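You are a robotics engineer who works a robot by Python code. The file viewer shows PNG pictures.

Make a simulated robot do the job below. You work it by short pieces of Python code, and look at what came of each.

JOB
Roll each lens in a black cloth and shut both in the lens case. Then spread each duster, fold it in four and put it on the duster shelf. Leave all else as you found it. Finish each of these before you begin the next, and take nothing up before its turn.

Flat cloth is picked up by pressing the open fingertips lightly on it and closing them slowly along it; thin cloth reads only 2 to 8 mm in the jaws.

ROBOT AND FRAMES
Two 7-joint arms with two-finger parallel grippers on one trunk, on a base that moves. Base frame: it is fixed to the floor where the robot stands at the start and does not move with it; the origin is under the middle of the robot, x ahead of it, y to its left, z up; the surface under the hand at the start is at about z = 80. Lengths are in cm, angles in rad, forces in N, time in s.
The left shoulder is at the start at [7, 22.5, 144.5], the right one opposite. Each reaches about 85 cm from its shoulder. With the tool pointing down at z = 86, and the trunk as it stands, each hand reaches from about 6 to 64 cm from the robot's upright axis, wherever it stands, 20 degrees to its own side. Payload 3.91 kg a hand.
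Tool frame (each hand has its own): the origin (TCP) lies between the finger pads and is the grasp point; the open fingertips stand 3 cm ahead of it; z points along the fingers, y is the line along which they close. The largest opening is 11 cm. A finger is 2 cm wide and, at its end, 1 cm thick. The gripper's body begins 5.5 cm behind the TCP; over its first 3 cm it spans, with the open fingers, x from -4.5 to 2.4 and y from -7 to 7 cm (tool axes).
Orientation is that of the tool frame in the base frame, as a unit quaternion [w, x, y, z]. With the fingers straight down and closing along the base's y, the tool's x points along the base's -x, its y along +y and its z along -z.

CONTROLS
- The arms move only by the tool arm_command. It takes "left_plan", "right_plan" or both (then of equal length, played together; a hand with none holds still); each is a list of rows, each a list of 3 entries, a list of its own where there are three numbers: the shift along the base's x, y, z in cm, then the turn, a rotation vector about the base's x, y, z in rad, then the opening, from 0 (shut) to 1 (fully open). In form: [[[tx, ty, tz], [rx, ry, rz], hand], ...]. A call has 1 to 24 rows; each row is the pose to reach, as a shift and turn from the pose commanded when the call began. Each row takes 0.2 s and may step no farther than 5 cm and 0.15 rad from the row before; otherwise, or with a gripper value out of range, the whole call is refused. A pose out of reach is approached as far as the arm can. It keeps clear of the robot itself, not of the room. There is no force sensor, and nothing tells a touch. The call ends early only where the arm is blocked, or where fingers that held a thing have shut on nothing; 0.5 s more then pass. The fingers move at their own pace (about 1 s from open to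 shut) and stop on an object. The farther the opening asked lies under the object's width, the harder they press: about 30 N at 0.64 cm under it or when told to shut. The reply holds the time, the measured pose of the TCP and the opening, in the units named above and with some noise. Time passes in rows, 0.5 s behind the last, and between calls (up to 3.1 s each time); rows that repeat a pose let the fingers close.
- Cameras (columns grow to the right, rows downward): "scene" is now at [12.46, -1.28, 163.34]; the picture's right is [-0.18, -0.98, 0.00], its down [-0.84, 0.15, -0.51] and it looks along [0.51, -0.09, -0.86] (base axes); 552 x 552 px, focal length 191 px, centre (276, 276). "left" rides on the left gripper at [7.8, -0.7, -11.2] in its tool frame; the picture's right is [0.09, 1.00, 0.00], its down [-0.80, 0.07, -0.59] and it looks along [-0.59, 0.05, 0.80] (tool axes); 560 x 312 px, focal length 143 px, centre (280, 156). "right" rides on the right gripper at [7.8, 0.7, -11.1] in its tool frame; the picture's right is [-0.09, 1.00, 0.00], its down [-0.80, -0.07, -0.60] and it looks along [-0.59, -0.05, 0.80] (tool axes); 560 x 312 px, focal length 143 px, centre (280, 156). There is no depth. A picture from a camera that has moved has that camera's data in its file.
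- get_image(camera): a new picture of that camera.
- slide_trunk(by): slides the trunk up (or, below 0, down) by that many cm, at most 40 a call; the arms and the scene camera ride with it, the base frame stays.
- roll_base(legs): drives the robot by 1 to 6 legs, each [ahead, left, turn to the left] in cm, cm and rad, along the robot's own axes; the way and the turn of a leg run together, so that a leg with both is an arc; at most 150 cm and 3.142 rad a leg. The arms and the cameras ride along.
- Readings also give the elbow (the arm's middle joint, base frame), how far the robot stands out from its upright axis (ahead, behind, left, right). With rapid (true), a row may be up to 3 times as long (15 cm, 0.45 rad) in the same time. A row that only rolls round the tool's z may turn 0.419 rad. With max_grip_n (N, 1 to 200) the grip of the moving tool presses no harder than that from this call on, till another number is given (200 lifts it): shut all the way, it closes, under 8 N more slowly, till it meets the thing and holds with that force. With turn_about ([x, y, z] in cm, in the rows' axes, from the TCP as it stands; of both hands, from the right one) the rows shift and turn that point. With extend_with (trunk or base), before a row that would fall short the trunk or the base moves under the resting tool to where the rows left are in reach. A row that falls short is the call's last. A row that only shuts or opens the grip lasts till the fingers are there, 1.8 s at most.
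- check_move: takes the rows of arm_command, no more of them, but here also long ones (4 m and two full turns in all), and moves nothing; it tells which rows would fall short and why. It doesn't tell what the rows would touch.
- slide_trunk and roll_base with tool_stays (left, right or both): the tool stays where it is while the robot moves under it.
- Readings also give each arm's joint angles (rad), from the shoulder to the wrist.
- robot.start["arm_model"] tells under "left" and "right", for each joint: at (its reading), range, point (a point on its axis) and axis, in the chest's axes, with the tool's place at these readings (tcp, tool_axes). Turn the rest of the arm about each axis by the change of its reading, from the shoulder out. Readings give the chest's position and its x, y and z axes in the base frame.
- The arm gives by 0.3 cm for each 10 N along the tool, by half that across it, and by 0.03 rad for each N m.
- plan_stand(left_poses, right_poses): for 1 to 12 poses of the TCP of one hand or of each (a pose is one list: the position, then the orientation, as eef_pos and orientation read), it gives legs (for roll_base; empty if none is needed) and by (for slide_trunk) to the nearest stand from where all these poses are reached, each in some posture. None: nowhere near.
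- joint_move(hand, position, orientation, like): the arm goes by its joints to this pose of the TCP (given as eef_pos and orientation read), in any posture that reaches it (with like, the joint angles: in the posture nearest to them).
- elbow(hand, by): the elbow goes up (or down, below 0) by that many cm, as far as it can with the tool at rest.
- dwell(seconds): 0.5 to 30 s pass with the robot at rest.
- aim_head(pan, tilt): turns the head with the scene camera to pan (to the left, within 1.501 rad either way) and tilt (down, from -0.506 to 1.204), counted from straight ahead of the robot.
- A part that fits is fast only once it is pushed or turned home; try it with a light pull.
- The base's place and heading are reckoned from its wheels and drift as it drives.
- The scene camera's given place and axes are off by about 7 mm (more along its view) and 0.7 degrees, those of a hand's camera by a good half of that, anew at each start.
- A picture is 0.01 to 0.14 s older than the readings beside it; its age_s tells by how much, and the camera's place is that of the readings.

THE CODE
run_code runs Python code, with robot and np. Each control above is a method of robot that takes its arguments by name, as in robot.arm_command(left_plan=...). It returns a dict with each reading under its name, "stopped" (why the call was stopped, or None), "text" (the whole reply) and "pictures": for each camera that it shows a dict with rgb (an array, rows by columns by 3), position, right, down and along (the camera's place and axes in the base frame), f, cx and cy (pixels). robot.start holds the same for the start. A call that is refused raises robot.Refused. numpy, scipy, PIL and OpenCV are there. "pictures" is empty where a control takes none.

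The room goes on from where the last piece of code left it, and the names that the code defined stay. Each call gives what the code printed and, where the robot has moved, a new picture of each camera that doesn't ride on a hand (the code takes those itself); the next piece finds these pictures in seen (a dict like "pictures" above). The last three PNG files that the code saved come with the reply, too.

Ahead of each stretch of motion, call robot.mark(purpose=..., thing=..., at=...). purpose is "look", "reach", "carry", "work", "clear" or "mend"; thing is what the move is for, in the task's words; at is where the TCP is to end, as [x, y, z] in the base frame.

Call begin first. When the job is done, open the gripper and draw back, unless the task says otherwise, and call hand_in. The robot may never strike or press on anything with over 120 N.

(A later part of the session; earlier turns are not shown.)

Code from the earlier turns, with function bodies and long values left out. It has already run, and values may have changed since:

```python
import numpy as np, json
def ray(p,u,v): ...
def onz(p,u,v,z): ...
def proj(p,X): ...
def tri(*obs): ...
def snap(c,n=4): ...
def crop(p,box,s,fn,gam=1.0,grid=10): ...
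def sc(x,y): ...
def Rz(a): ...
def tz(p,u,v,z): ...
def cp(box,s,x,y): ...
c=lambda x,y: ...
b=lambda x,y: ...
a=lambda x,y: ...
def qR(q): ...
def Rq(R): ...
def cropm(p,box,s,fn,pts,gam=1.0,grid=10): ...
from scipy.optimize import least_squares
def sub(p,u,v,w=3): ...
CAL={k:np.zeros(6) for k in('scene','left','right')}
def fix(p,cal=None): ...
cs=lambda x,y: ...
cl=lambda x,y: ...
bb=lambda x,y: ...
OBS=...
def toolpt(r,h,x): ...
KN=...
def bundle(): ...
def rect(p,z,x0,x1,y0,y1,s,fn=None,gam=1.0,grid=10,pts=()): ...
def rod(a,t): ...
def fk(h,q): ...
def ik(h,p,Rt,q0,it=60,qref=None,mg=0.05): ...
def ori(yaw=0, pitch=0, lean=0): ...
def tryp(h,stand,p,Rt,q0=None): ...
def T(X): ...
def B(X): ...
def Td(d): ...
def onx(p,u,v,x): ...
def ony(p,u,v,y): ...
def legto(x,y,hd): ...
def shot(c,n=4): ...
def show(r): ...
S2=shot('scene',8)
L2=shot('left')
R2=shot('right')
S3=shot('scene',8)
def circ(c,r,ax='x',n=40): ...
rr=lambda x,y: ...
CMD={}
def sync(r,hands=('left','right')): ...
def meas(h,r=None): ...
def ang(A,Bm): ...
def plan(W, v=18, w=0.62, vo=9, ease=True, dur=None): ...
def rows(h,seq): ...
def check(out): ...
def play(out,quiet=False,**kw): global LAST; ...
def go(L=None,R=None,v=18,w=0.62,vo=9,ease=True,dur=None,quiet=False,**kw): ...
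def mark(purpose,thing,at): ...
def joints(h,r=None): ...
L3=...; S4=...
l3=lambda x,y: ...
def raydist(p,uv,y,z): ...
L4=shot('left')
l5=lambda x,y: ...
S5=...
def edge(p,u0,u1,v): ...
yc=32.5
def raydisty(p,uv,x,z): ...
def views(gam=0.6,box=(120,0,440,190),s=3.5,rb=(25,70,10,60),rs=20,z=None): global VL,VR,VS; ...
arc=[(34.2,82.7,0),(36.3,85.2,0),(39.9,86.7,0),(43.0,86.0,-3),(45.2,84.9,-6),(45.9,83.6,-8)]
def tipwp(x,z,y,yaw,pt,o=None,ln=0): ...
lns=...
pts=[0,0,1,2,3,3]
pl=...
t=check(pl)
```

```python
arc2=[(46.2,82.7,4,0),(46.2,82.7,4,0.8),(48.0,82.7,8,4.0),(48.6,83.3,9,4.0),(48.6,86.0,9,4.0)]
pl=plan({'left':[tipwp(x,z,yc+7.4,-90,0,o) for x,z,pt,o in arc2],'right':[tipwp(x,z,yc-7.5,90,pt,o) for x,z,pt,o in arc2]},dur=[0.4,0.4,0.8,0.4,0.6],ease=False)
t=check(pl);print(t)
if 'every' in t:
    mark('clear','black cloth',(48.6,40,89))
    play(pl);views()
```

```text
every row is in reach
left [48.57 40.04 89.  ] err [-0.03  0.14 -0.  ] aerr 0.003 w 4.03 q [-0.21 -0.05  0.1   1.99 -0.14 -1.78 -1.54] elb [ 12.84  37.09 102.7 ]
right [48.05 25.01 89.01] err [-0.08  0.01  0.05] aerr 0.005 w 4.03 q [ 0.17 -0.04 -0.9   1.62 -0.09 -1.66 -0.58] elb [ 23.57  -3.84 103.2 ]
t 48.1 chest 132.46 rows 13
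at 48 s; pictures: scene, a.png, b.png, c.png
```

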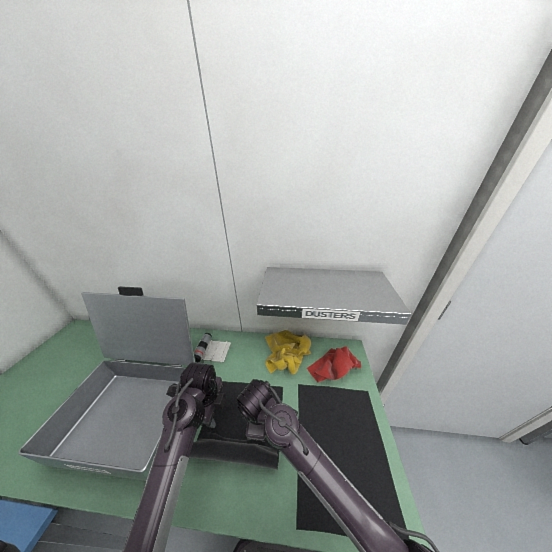

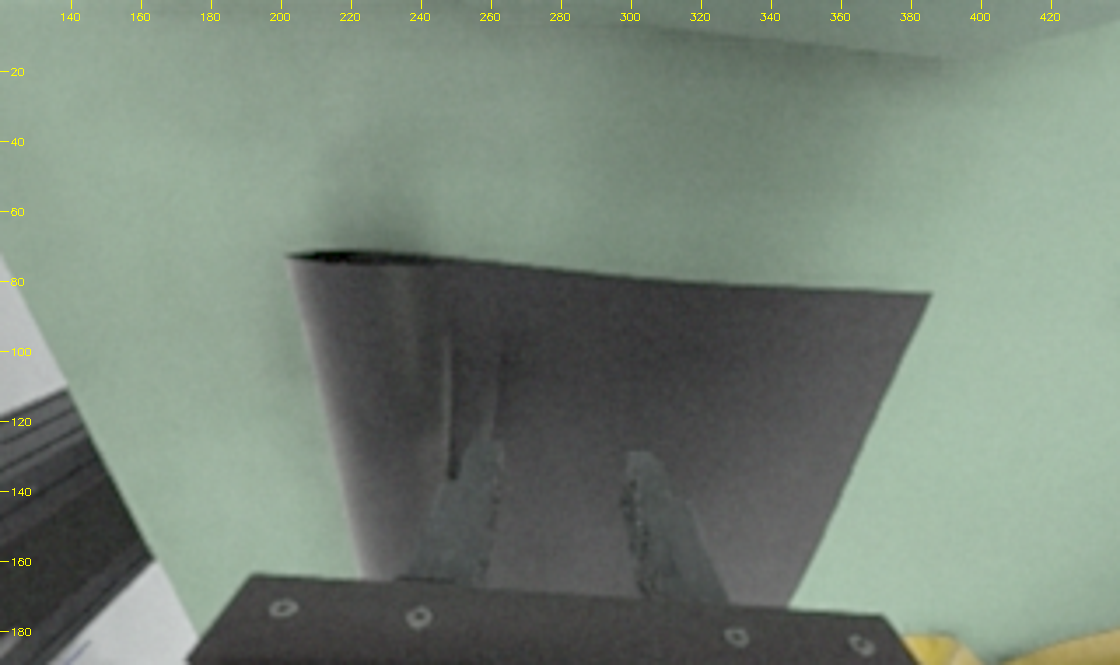

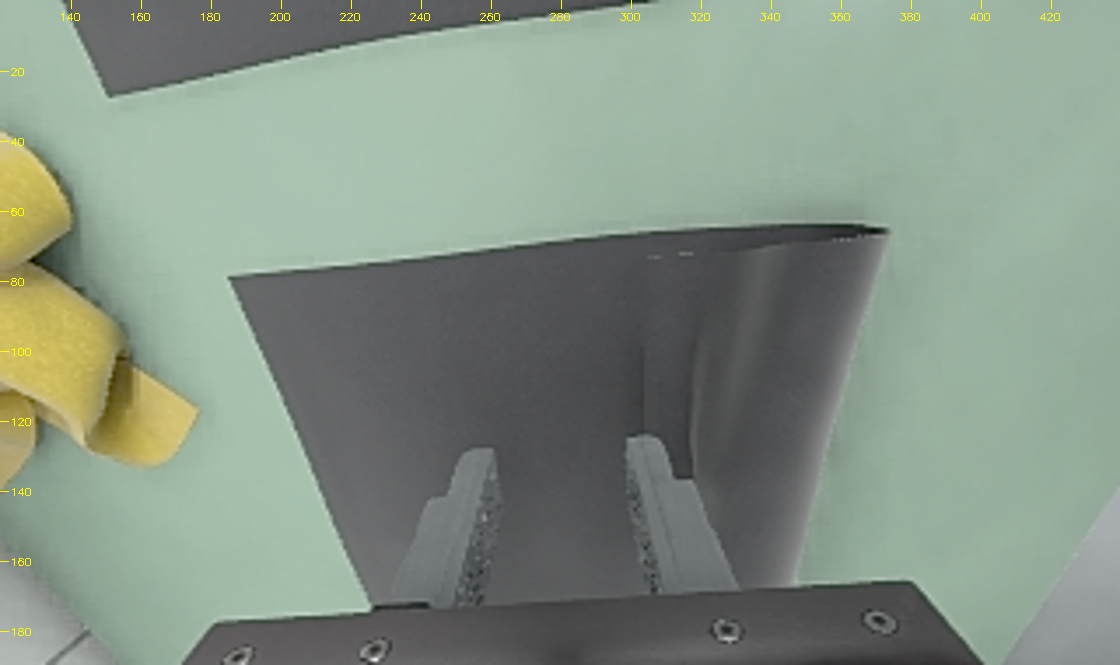

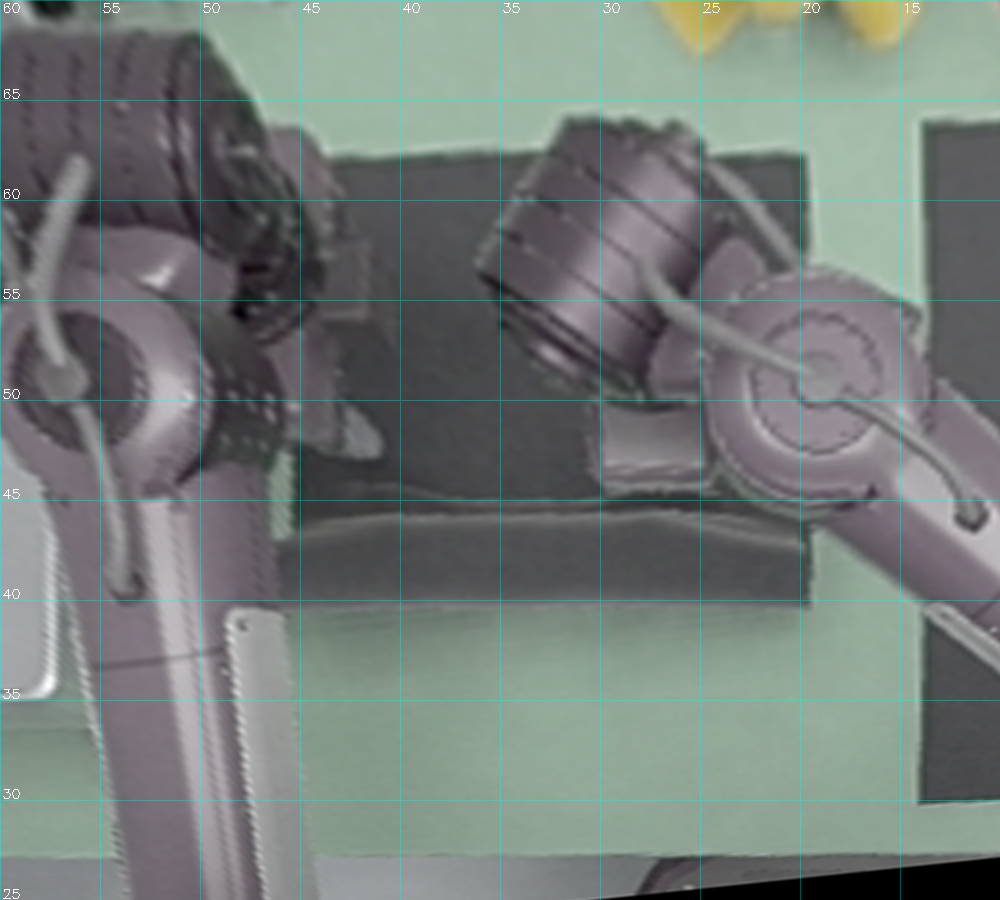

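```python
def auto(p,X,w=3):
    uv=proj(p,B(X));return (p,*sub(p,uv[0],uv[1],w))
old=dict(OBS)
z0=79.55
O2={'c2fl':(1,[auto(S2,(64.2,13.8,z0)),auto(S3,(64.1,14,z0)),auto(S4,(64.1,14,z0)),auto(VR,(64.2,13.6,z0),5)]),
'c2nl':(1,[auto(S3,(29.9,14.1,z0)),auto(S4,(29.9,14.1,z0)),auto(VS,(29.9,14.1,z0))]),
'c1fl':(1,[auto(S4,(64,45.6,z0)),auto(L2,(64.1,45.6,z0)),auto(R2,(64.1,45,z0))]),
'c1fr':(1,[auto(S2,(64.2,19.4,z0)),auto(S3,(64.1,19.6,z0)),auto(S4,(64.1,19.6,z0)),auto(L2,(64.2,19.4,z0))]),
'c1nl':(1,[auto(S4,(30,45.7,z0)),auto(L2,(30.1,45.7,z0),2)]),
'c2fr':(1,[auto(L2,(64.4,-12.5,z0),2),auto(S5,(64.2,-12.3,z0))]),
'n1fr':(1,[auto(VS,(62.2,19.7,z0)),(VR,*sub(VR,*cp((120,0),3.5,229,277)))]),
'yel':(0,[(L3,145/4+130,656/4),(L4,47/4+130,778/4),(S4,*cp((120,270),6,870,401))]),
}
for n,(t,o) in O2.items(): print(n,[ (np.round(tz(p,u,v,z0)[:2],1)).tolist() for p,u,v in o])
```

```text
c2fl [[64.2, 13.7], [64.1, 14.0], [64.2, 13.9], [64.5, 14.0]]
c2nl [[29.8, 14.0], [29.8, 14.0], [29.8, 14.1]]
c1fl [[64.0, 45.7], [64.1, 45.5], [63.9, 44.8]]
c1fr [[64.0, 19.2], [63.9, 19.6], [64.1, 19.5], [64.2, 19.5]]
c1nl [[29.7, 45.8], [29.9, 45.7]]
c2fr [[64.3, -12.6], [64.2, -12.3]]
n1fr [[62.4, 19.7], [62.9, 19.6]]
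yel [[85.5, 30.0], [85.5, 30.0], [85.5, 30.2]]
at 48 s; pictures: none, as the robot has not moved
```

```python
def bundle2():
    G=[(n,t,o,0) for n,(t,o) in old.items()]+[(n,t,o,1) for n,(t,o) in O2.items()]
    X0=[tri(*[(fix(p),u,v) for p,u,v in o])[0] for n,t,o,g in G]
    def res(x,det=False):
        cal={'scene':x[:6],'left':x[6:12],'right':x[12:18]};dz=x[18];Xs=x[19:].reshape(-1,3);r=[dz/0.15];D={}
        for k in cal:
            s=1 if k=='scene' else .6
            r+=list(cal[k][:3]/(np.array([.4,.4,.7])*s))+list(cal[k][3:]/(0.009*s))
        for (n,t,o,g),X in zip(G,Xs):
            D[n,g]=[]
            for p,u,v in o:
                e=proj(fix(p,cal[p['cam']]),X)-[u,v];r+=list(e/0.45);D[n,g].append(e)
            if t: r.append((X[2]-80.08)/0.05)
        D['kn']=[]
        for p,X,uv in KN:
            X=X+[0,0,dz]
            e=proj(fix(p,cal[p['cam']]),X)-uv;r+=list(e/1.0);D['kn'].append(e)
        return D if det else np.array(r)
    s=least_squares(res,np.r_[np.zeros(19),np.ravel(X0)],loss='soft_l1');x=s.x
    CAL.update({'scene':x[:6],'left':x[6:12],'right':x[12:18]});print('dz',x[18],'cost',s.cost)
    for k in CAL: print(k,CAL[k][:3],np.degrees(CAL[k][3:]))
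    D=res(x,True)
    for (n,t,o,g),X in zip(G,x[19:].reshape(-1,3)): print(n,g,T(X),np.round(np.ravel(D[n,g]),1))
    print(np.round(D['kn'],1).tolist())
bundle2()
VL,VR,VS=fix(VL),fix(VR),fix(VS)
rect(VS,82,35,55,15,50,30,'a.png',gam=0.5,grid=2)
rect(VR,80.2,35,65,15,40,35,'b.png',gam=0.6,grid=2)
rect(VL,80.2,35,65,25,50,35,'c.png',gam=0.6,grid=2)
```

```text
dz 0.02278440671484374 cost 22.232962393116296
scene [-0.33 -0.07 -0.61] [ 0.2  -0.63  0.55]
left [-0.17  0.38 -0.87] [-0.02  0.06 -0.02]
right [-0.03  0.29  0.11] [ 0.01 -0.09 -0.21]
c2nl 0 [29.95 13.92 80.08] [ 0.2  0.2 -0.1  0.1  0.1 -0. ]
c1nr 0 [29.79 19.39 80.07] [ 0.2  0.  -0.3 -0.1  0.3  0.2]
c1nl 0 [29.67 44.97 80.1 ] [-0.5 -1.1  1.8  0.7]
c2fr 0 [ 63.73 -11.97  80.08] [ 0.  -0.1  0.   0.1]
c1fl 0 [63.67 45.27 80.08] [-0.2  0.1  0.2  0.1]
c1fr 0 [63.61 19.4  80.08] [-0.1 -0.3 -0.1  0.1]
c2fl 0 [63.79 13.81 80.08] [-0.2  0.2  0.1 -0. ]
rimFL 0 [34.24 87.84 89.66] [-0.2  0.1  0.1  0.2 -0.1  0. ]
rimFR 0 [33.41 50.7  91.88] [-0.1 -0.1 -0.1  0.1]
rimBR 0 [59.96 51.95 90.23] [ 0.1  0.1  0.1 -0.1]
lidL 0 [ 67.79  87.89 116.82] [-0. -0. -0.  0.]
lidR 0 [ 68.67  52.19 116.2 ] [-0.1 -0.3 -0.1  0.2]
tabL 0 [ 68.    73.25 119.96] [ 0.   0.2  0.1 -0.2]
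tabR 0 [ 68.24  65.34 119.89] [ 0.   0.3  0.1 -0.2]
shelfFLb 0 [ 65.47  27.67 113.98] [ 0.1  0.2  0.1 -0.1]
shelfFLt 0 [ 65.81  27.77 117.91] [-0.1 -0.2 -0.1  0.1]
seam 0 [87.14 41.96 80.08] [-0.1 -0.3 -0.1  0.2]
pinkFR 0 [18.8  77.9  80.23] [-0.3 -0.1 -0.  -0.   0.1  0.6]
c2fl 1 [63.95 14.11 80.08] [-0.4 -0.2 -0.  -0.  -0.3  0.1 -0.  -0.1]
c2nl 1 [29.9  14.05 80.08] [-0.1  0.3 -0.  -0.1  0.1 -0.1]
c1fl 1 [63.72 45.39 80.07] [ 0.4 -0.1 -0.1 -0.   0.2  0. ]
c1fr 1 [63.8  19.62 80.08] [-0.3 -0.3 -0.  -0.1 -0.1  0.1 -0.3 -0.1]
c1nl 1 [29.71 45.54 80.07] [ 0.1 -0.2  0.1 -0.1]
c2fr 1 [ 64.01 -11.98  80.08] [0.1 0.2 0.1 0.2]
n1fr 1 [62.36 19.59 80.08] [ 0.5 -0.3  0.1  0. ]
yel 1 [85.1  30.21 80.  ] [ 0.3 -0.1 -0.2  0.1  0.1  0. ]
[[1.4, 0.8], [-0.6, 0.1], [-0.7, -0.9], [-0.5, -0.1], [-0.3, 0.5], [-0.1, 0.0], [-0.4, 0.6], [0.2, -0.4], [0.3, -0.5]]
at 48 s; pictures: a.png, b.png, c.png
```

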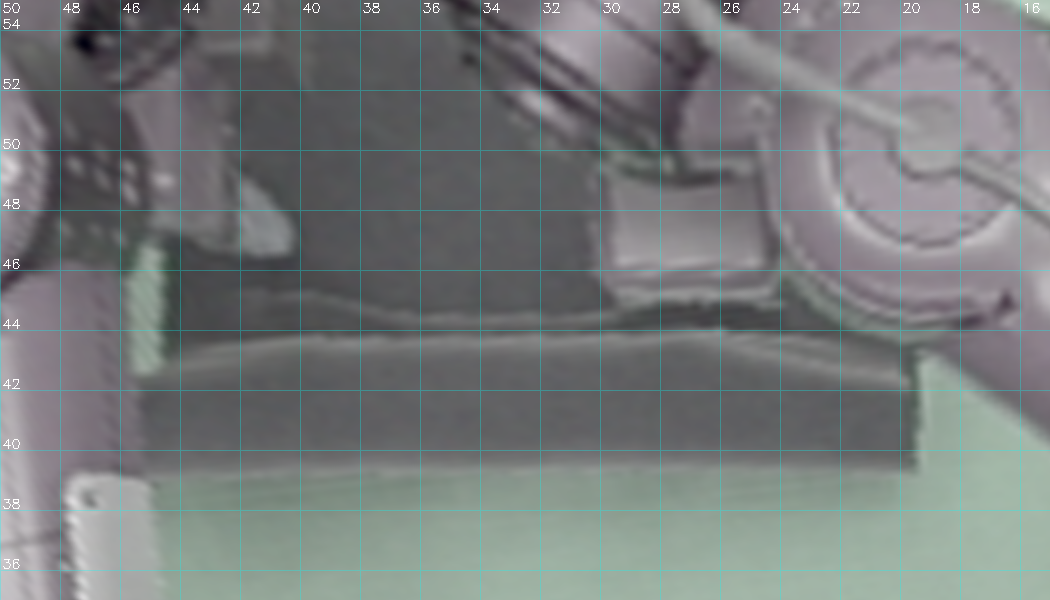

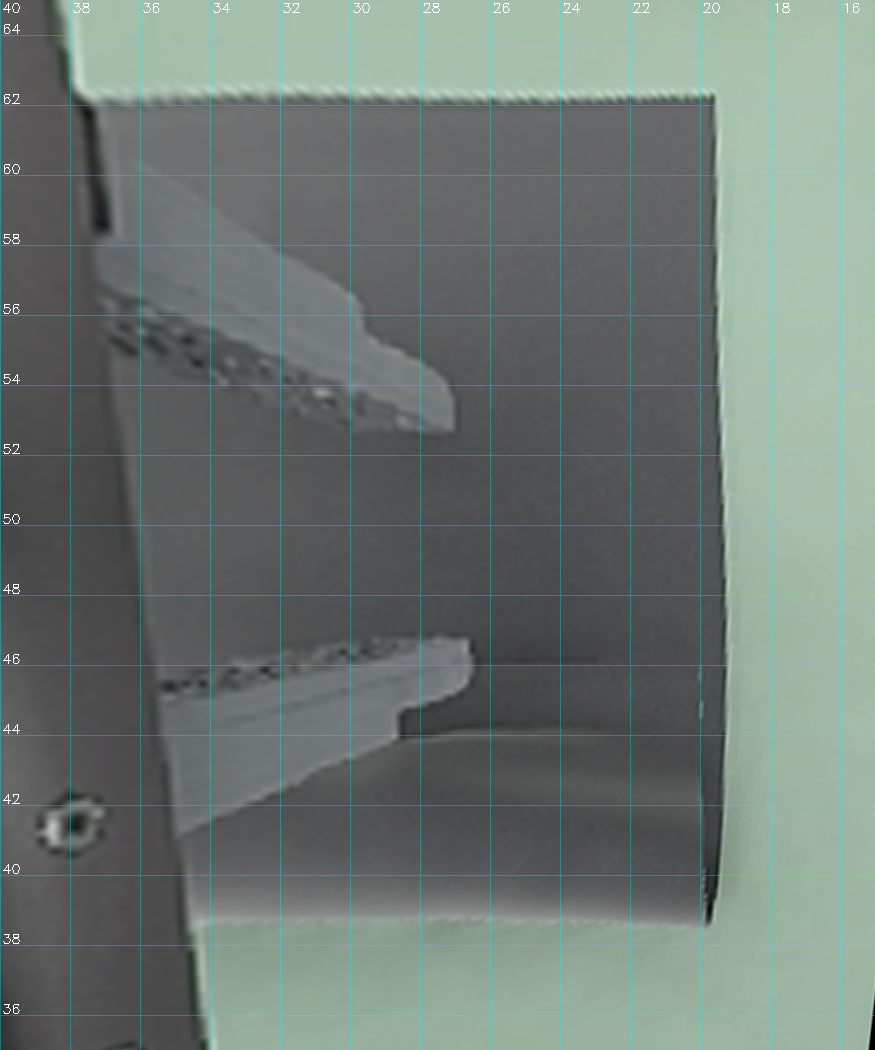

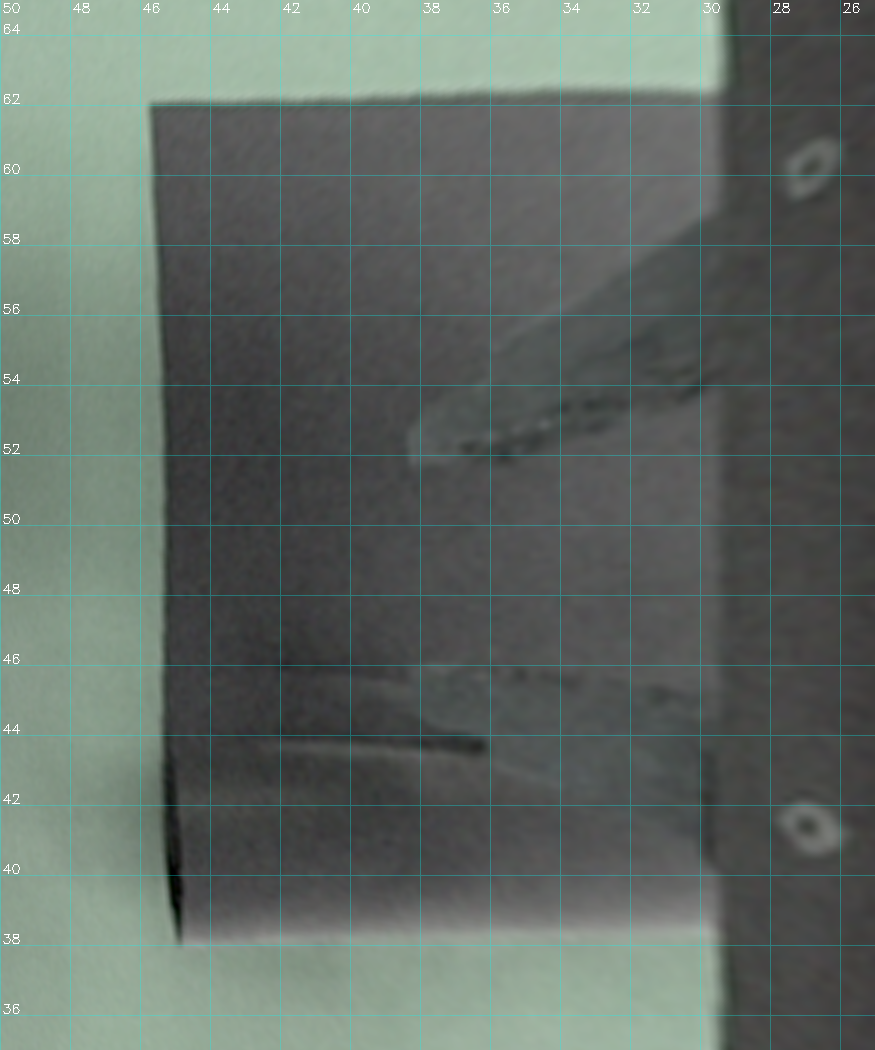

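```python
def cwp(x,z,y,yaw,pt,o=None,d=2.3,ln=0):
    Rm=ori(yaw,pt,ln);return (np.array([x,y,z])-d*Rm[:,2],Rm,o)
xc=41.55;zc=82.25;yc=32.4
app=[((44,35.5,89.3),ori(-90,8),6.0),cwp(xc-0.9,zc+3.5,yc,-90,15,6.2),cwp(xc,zc,yc,-90,15,6.2)]
park=[((49,17,89.5),ori(90,6,8),8),((53,7,88.5),ori(90,0,22),11),((54,4,88),ori(90,0,28),11)]
tuck=[cwp(xc-0.5,zc+2.2,yc,-90,-10),cwp(xc+1.5,zc+1.3,yc,-90,-16),cwp(xc+2.0,zc+0.6,yc,-90,-17),cwp(xc+0.2,zc+0.2,yc,-90,-17),cwp(xc-2.0,zc+0.1,yc,-90,-17)]
print(check(plan({'left':app,'right':park})))
print(check(plan({'left':app+tuck})))
```

```text
every row is in reach
left hand would fall short: row 9, 10, 11, 12, 13, 14 (row 9: the arm would meet the other arm; short by 0.2 cm and 0.07 rad; the last pose is in reach with the trunk moved by -25.0 cm; with extend_with the robot looks for a place from which the rows are in reach)
at 48 s; pictures: scene
```

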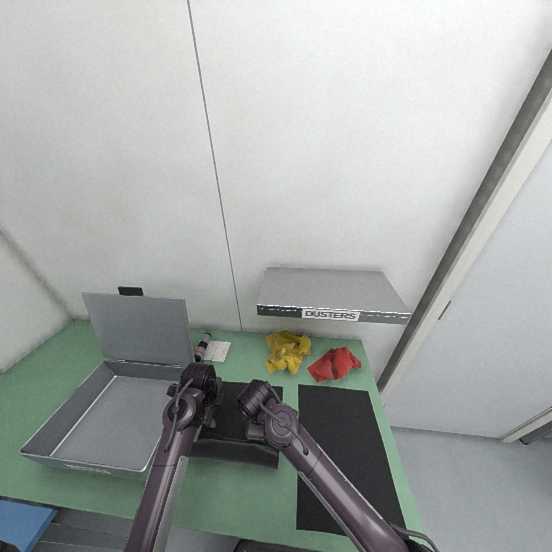

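```python
mark('reach','lens in black cloth',app[-1][0])
play(plan({'left':app,'right':park},v=[14,12,7]))
print(check(plan({'left':tuck})))
views(rb=(30,66,12,52),rs=24,z=82);crop(VR,(200,40,400,190),6,'b.png',gam=0.5,grid=20)
```

```text
left [40.94 32.45 84.47] err [-0.01  0.05 -0.  ] aerr 0.003 w 6.02 q [-0.54  0.39 -0.36  2.14  0.02 -1.27 -1.07] elb [  4.14  49.02 107.5 ]
right [53.98  3.99 88.04] err [-0.02 -0.01  0.04] aerr 0.001 w 10.98 q [ 0.13 -0.14 -0.13  1.57  1.38 -1.94 -2.78] elb [ 23.03  -1.99 103.4 ]
t 53.3 chest 132.48 rows 12
every row is in reach
at 53 s; pictures: scene, a.png, c.png, b.png
```

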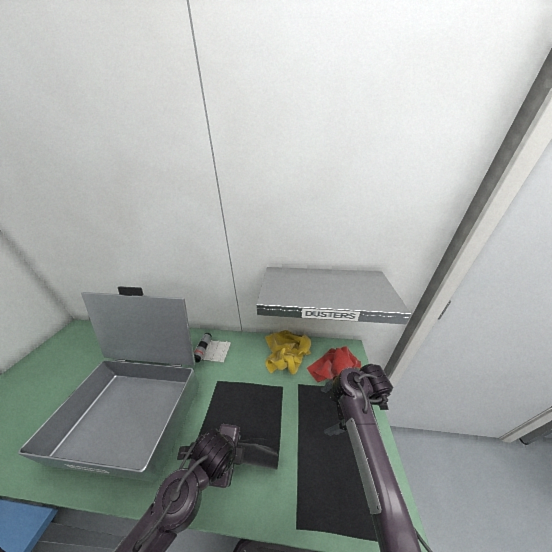

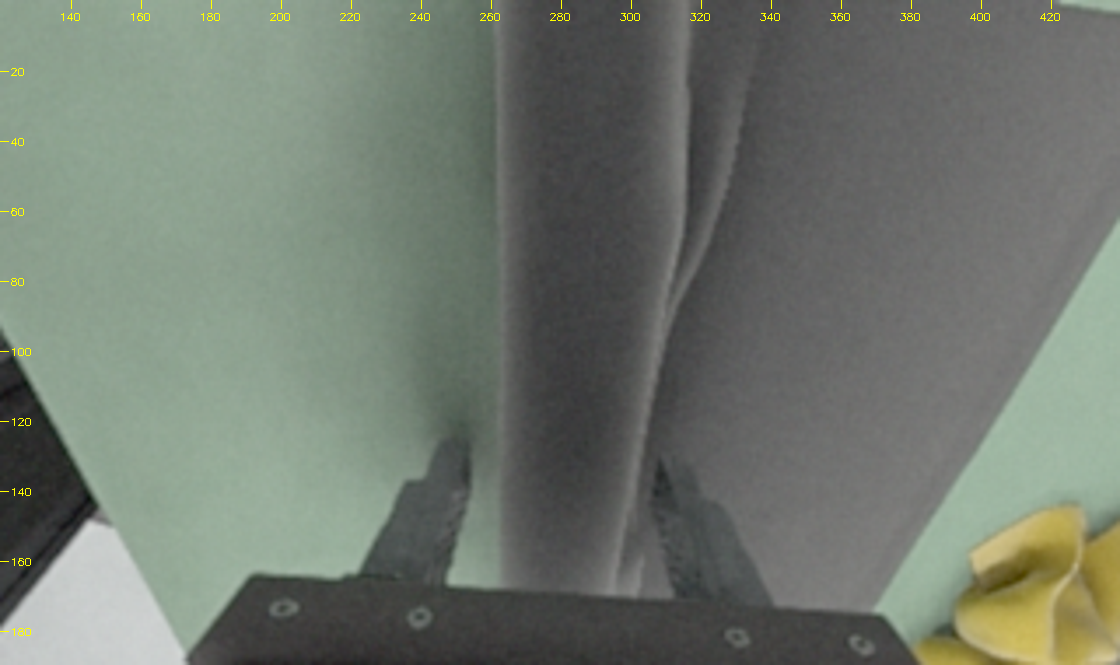

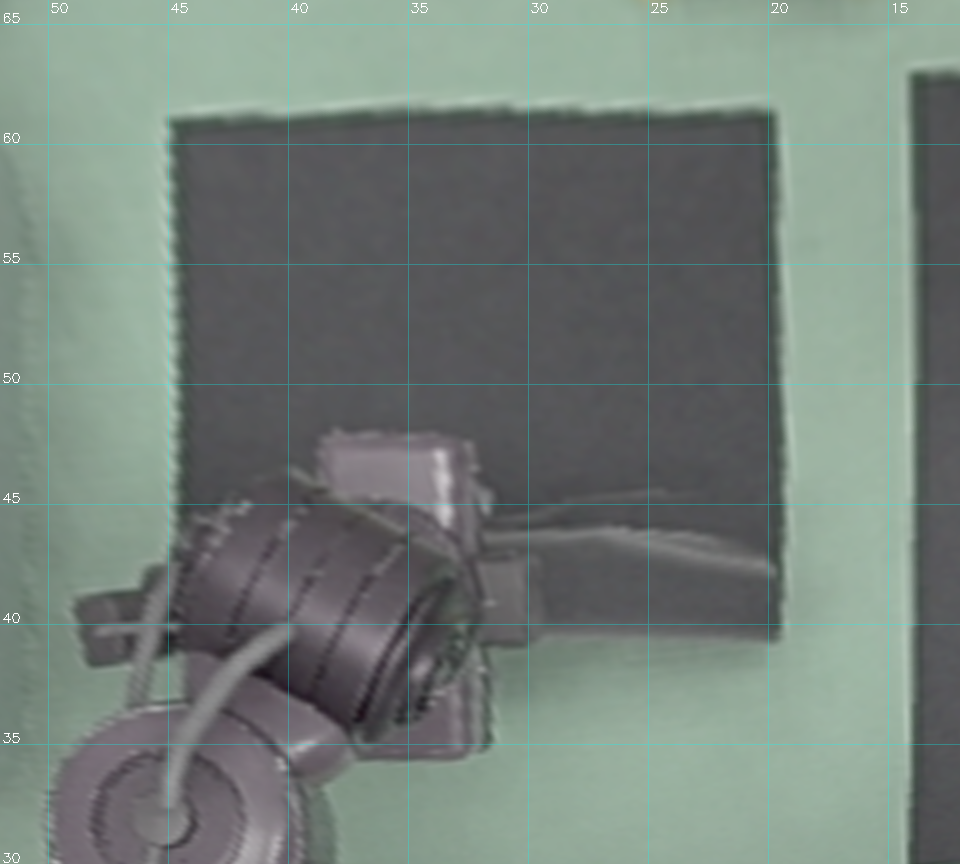

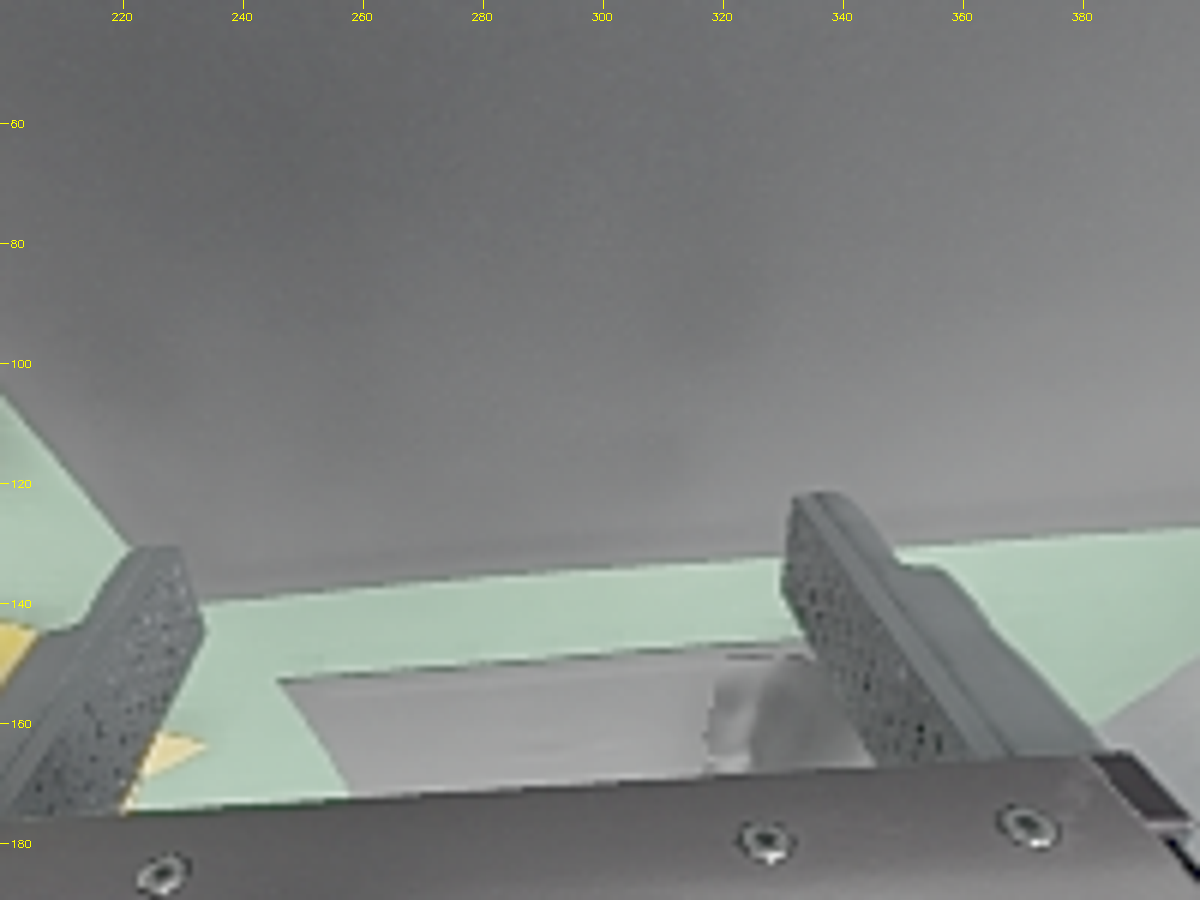

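```python
mark('work','lens in black cloth',tuck[-1][0])
go(L=[(None,None,0)],dur=[0.2],ease=False,max_grip_n=15)
tuck=[cwp(xc-0.5,zc+2.0,yc,-90,-9),cwp(xc+1.5,zc+1.2,yc,-90,-15),cwp(xc+2.0,zc+0.55,yc,-90,-17),cwp(xc+0.2,zc+0.2,yc,-90,-17),cwp(xc-1.8,zc+0.1,yc,-90,-17)]
pl=plan({'left':tuck},v=4,w=0.45);t=check(pl);print(t)
if 'every' in t:
    play(pl)
    views(rb=(30,66,12,52),rs=24,z=82);crop(VR,(260,110,420,190),7,'b.png',gam=0.5,grid=20)
```

```text
left [40.92 32.54 84.5 ] err [-0.03  0.14  0.03] aerr 0.003 w 4.29 q [-0.55  0.38 -0.35  2.14  0.01 -1.26 -1.07] elb [  4.05  48.98 107.5 ]
t 54.7 chest 132.47 rows 1
every row is in reach
left [40.45 32.44 84.73] err [0.03 0.04 0.18] aerr 0.006 w 4.29 q [-0.3  -0.04 -0.12  1.92 -0.14 -1.91 -1.32] elb [ 10.02  36.98 103.3 ]
t 58.2 chest 132.47 rows 16
at 58 s; pictures: scene, a.png, c.png, b.png
```

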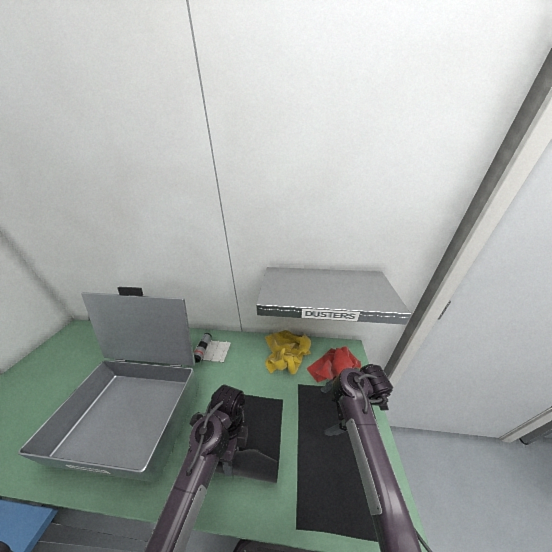

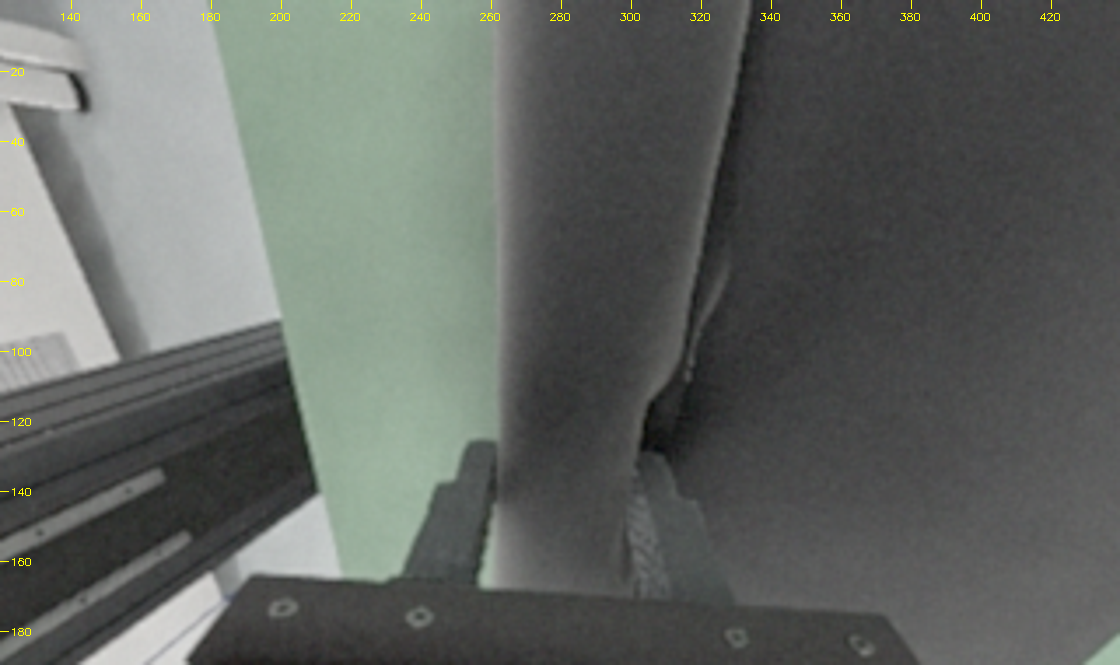

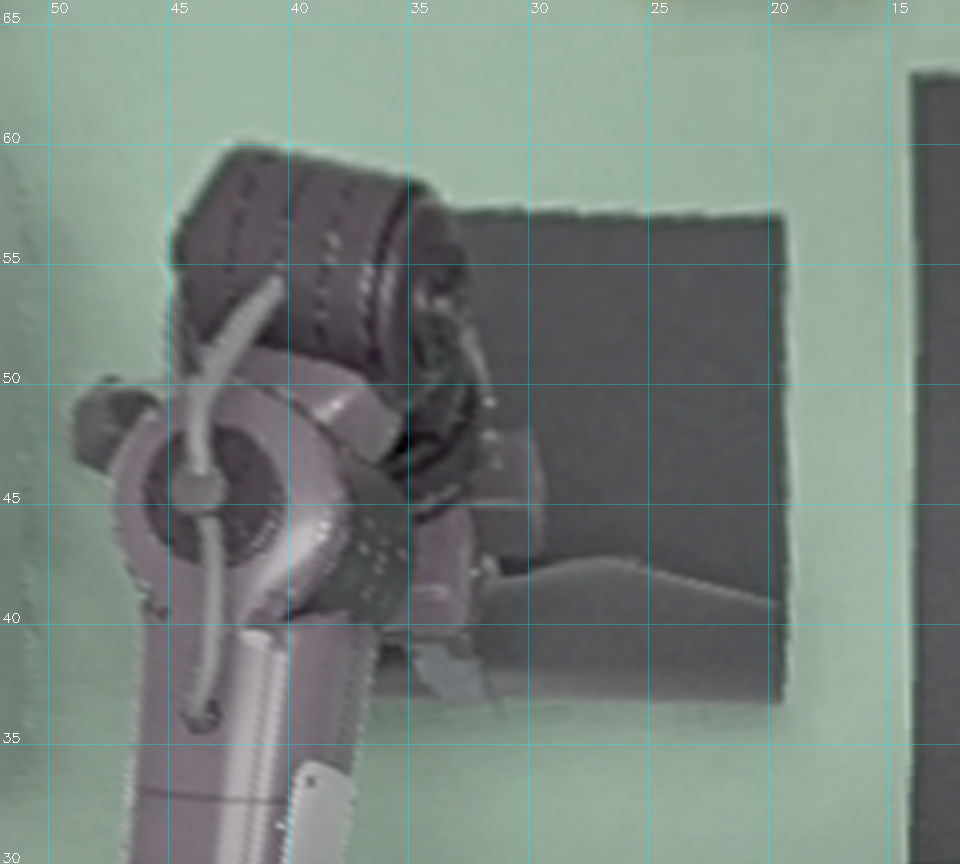

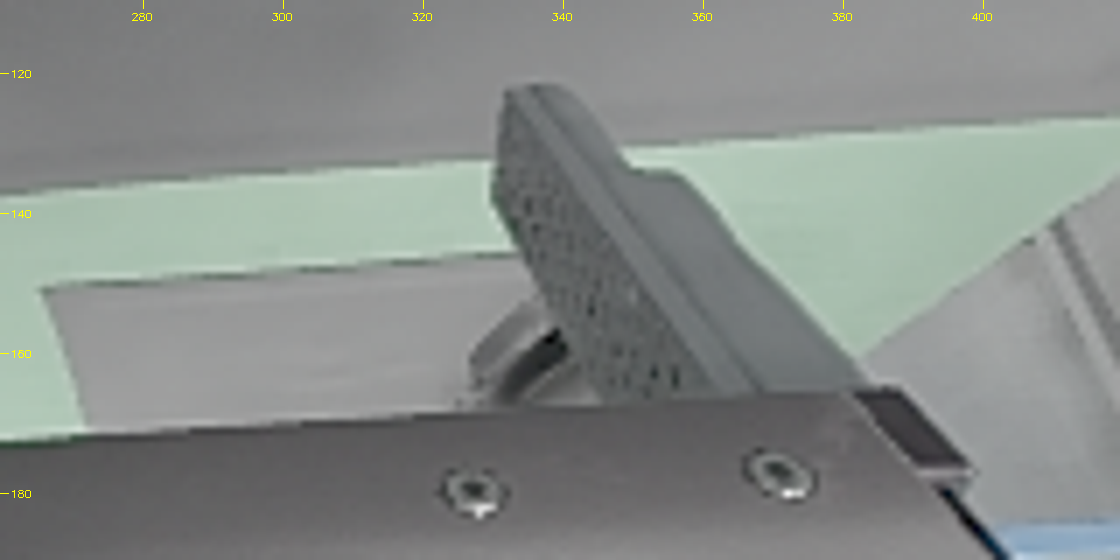

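```python
def stroke(x0,y,yaw,R=2.25,o=7.5,bmax=65,k=0.95,z0=80.45,gap=0.35):
    Rm=ori(yaw);zc_=80.05+R;W=[]
    P=lambda x,z:((x+o/2,y,z+3),Rm,o)
    W.append(P(x0-R-gap,z0))
    h=zc_-z0
    W.append(P(x0-R+0.15,z0+0.15))
    W.append(P(x0-R+k*h,zc_))
    for b_ in np.radians([bmax/3,2*bmax/3,bmax]):
        W.append(P(x0+k*(h+R*b_)-R*np.cos(b_),zc_+R*np.sin(b_)))
    return W,x0+k*(h+R*np.radians(bmax))
x0=39.75
mark('work','lens in black cloth',(48,yc,87.3))
go(L=[cwp(x0,82.55,yc,-90,-17,5.8)],dur=[0.2],ease=False,quiet=True)
W,x1=stroke(x0,yc,-90);print(x1)
pl=plan({'left':[cwp(x0+0.3,82.6,yc,-90,-8,7.0)]+W},v=[5,5,4,4,4.5,5,5]);t=check(pl);print(t)
if 'every' in t:
    play(pl)
    views(rb=(30,66,12,52),rs=24,z=82);crop(VR,(260,110,420,190),7,'b.png',gam=0.5,grid=20)
```

```text
43.93241682948962
every row is in reach
left [46.68 32.45 87.36] err [-0.05  0.05  0.02] aerr 0.005 w 7.49 q [-0.26  0.02 -0.15  1.98 -0.16 -1.72 -1.27] elb [ 11.09  38.7  103.  ]
t 62.1 chest 132.47 rows 14
at 62 s; pictures: scene, a.png, c.png, b.png
```

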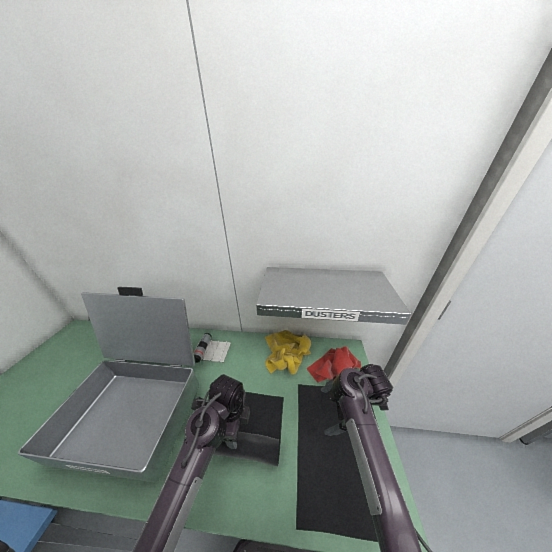

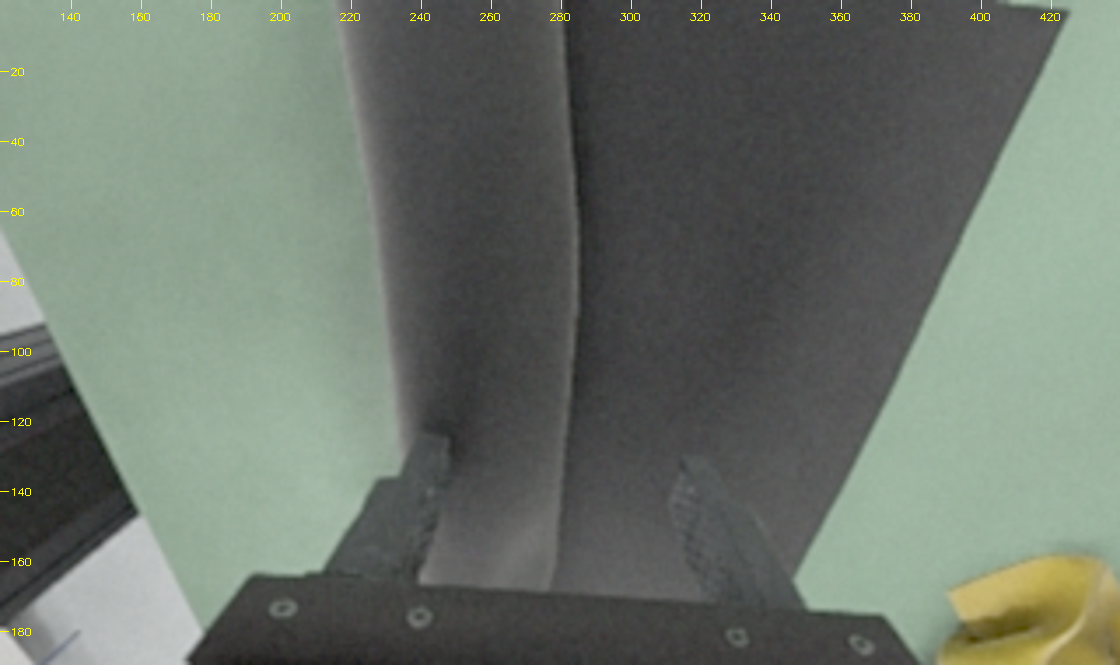

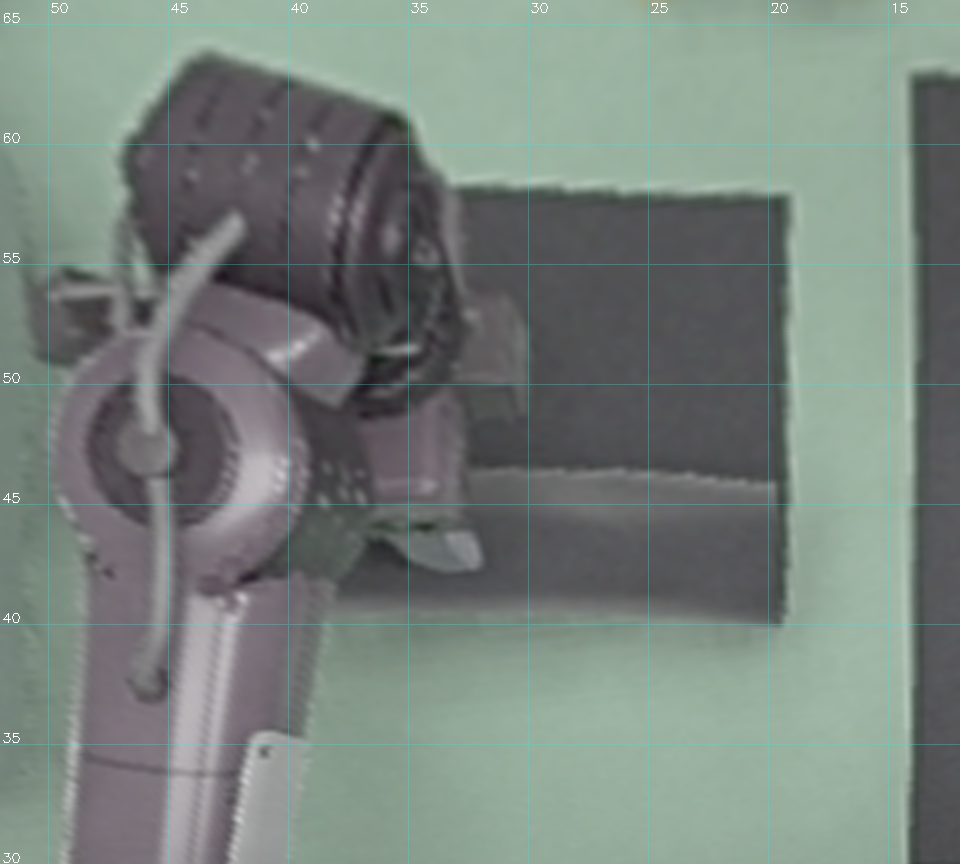

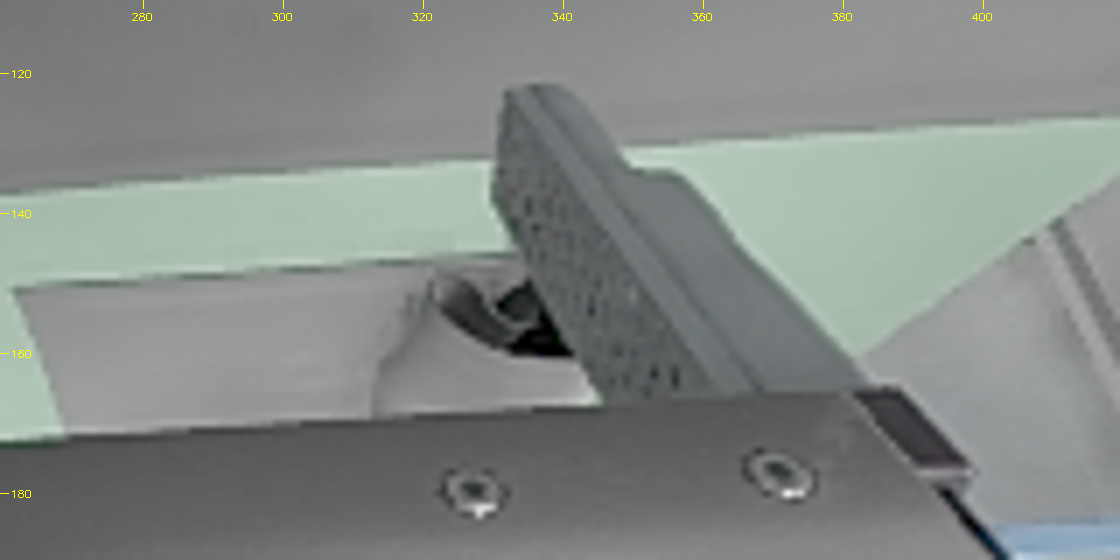

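```python
def back(h,x0,y,yaw,R,gap,o):
    p=CMD[h][0];xn=p[0]-CMD[h][2]/2;Rm=ori(yaw)
    return [((xn-1.3+o/2,y,p[2]+0.1),Rm,o),((x0-R-gap+o/2,y,85.9),Rm,o)]
x0=43.9
W,x1=stroke(x0,yc,-90,R=2.3,o=8.5,k=0.88,gap=1.3);print(x1)
mark('work','lens in black cloth',W[-1][0])
pl=plan({'left':back('left',x0,yc,-90,2.3,1.3,8.5)+W},v=[8,9,9,6,4.5,5,5,5]);t=check(pl);print(t)
if 'every' in t:
    play(pl)
    views(rb=(30,66,12,52),rs=24,z=82);crop(VR,(240,110,400,190),7,'b.png',gam=0.5,grid=20)
```

```text
47.86815516392373
every row is in reach
left [51.13 32.46 87.49] err [-0.02  0.06  0.06] aerr 0.005 w 8.48 q [-0.12 -0.01 -0.12  1.85 -0.17 -1.74 -1.28] elb [ 15.5   37.78 102.5 ]
t 65.2 chest 132.47 rows 14
at 65 s; pictures: scene, a.png, c.png, b.png
```

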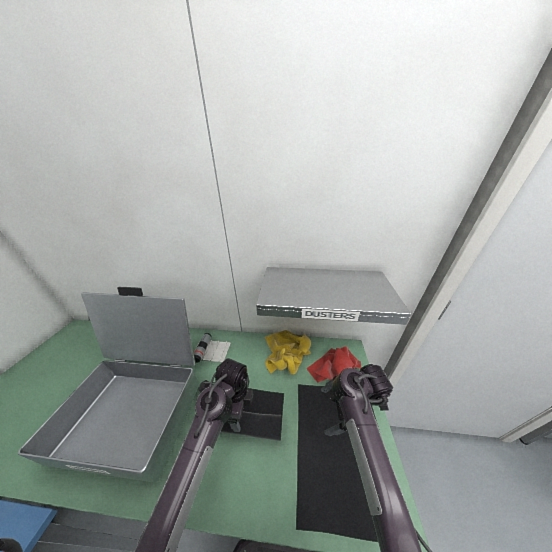

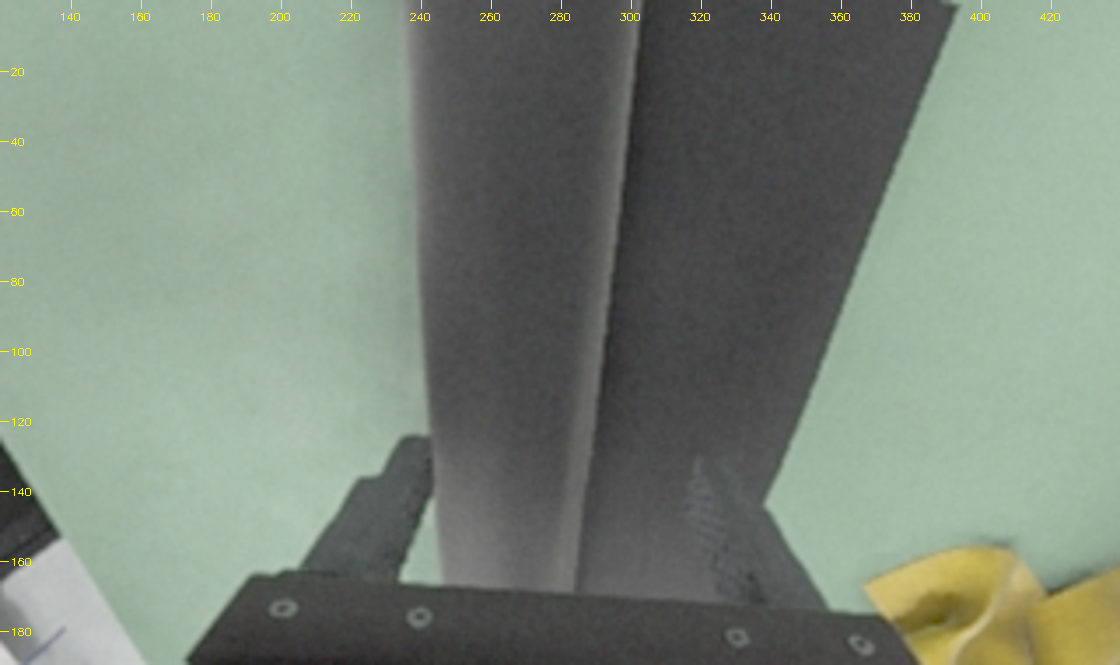

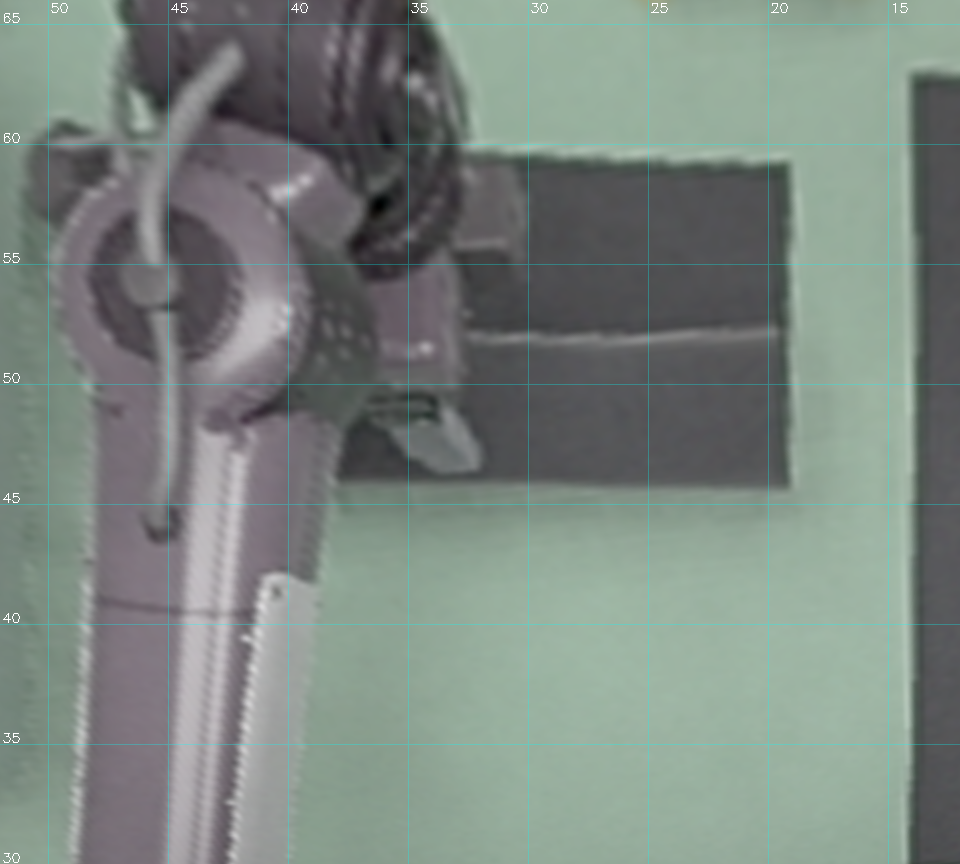

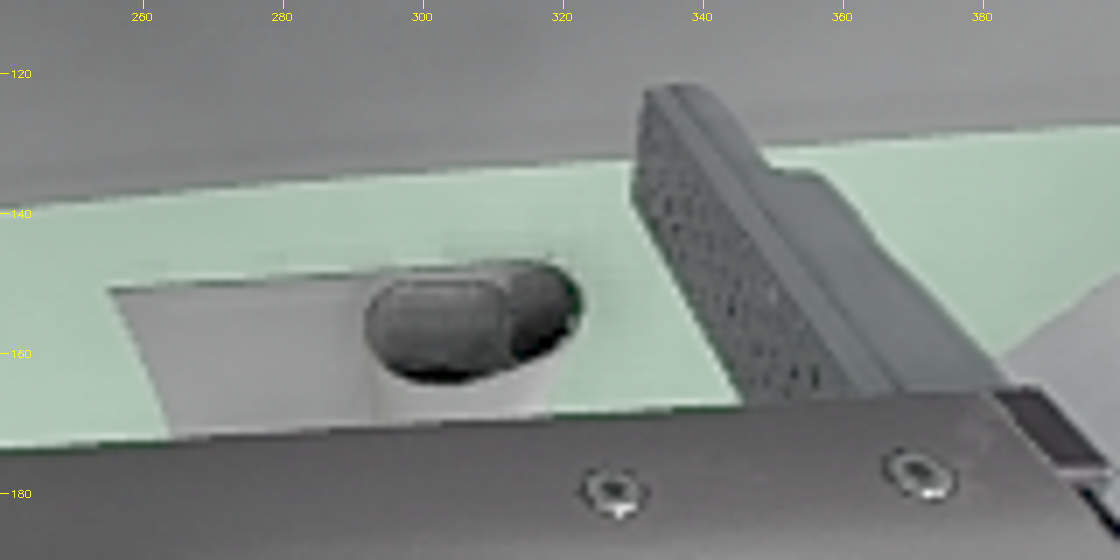

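```python
x0=49.7
W,x1=stroke(x0,yc,-90,R=2.3,o=8.5,k=0.85,gap=1.7,bmax=62);print(x1)
mark('work','lens in black cloth',W[-1][0])
pl=plan({'left':back('left',x0,yc,-90,2.3,1.7,8.5)+W},v=[8,9,9,5,4,4.5,4.5,4]);t=check(pl);print(t)
if 'every' in t:
    play(pl)
    views(rb=(35,71,12,52),rs=24,z=82);crop(VR,(220,110,380,190),7,'b.png',gam=0.5,grid=20)
```

```text
53.43051358634232
every row is in reach
left [56.6  32.47 87.41] err [0.   0.07 0.03] aerr 0.005 w 8.51 q [ 0.06 -0.04 -0.1   1.67 -0.19 -1.74 -1.29] elb [ 20.85  37.21 102.7 ]
t 68.4 chest 132.47 rows 15
at 69 s; pictures: scene, a.png, c.png, b.png
```

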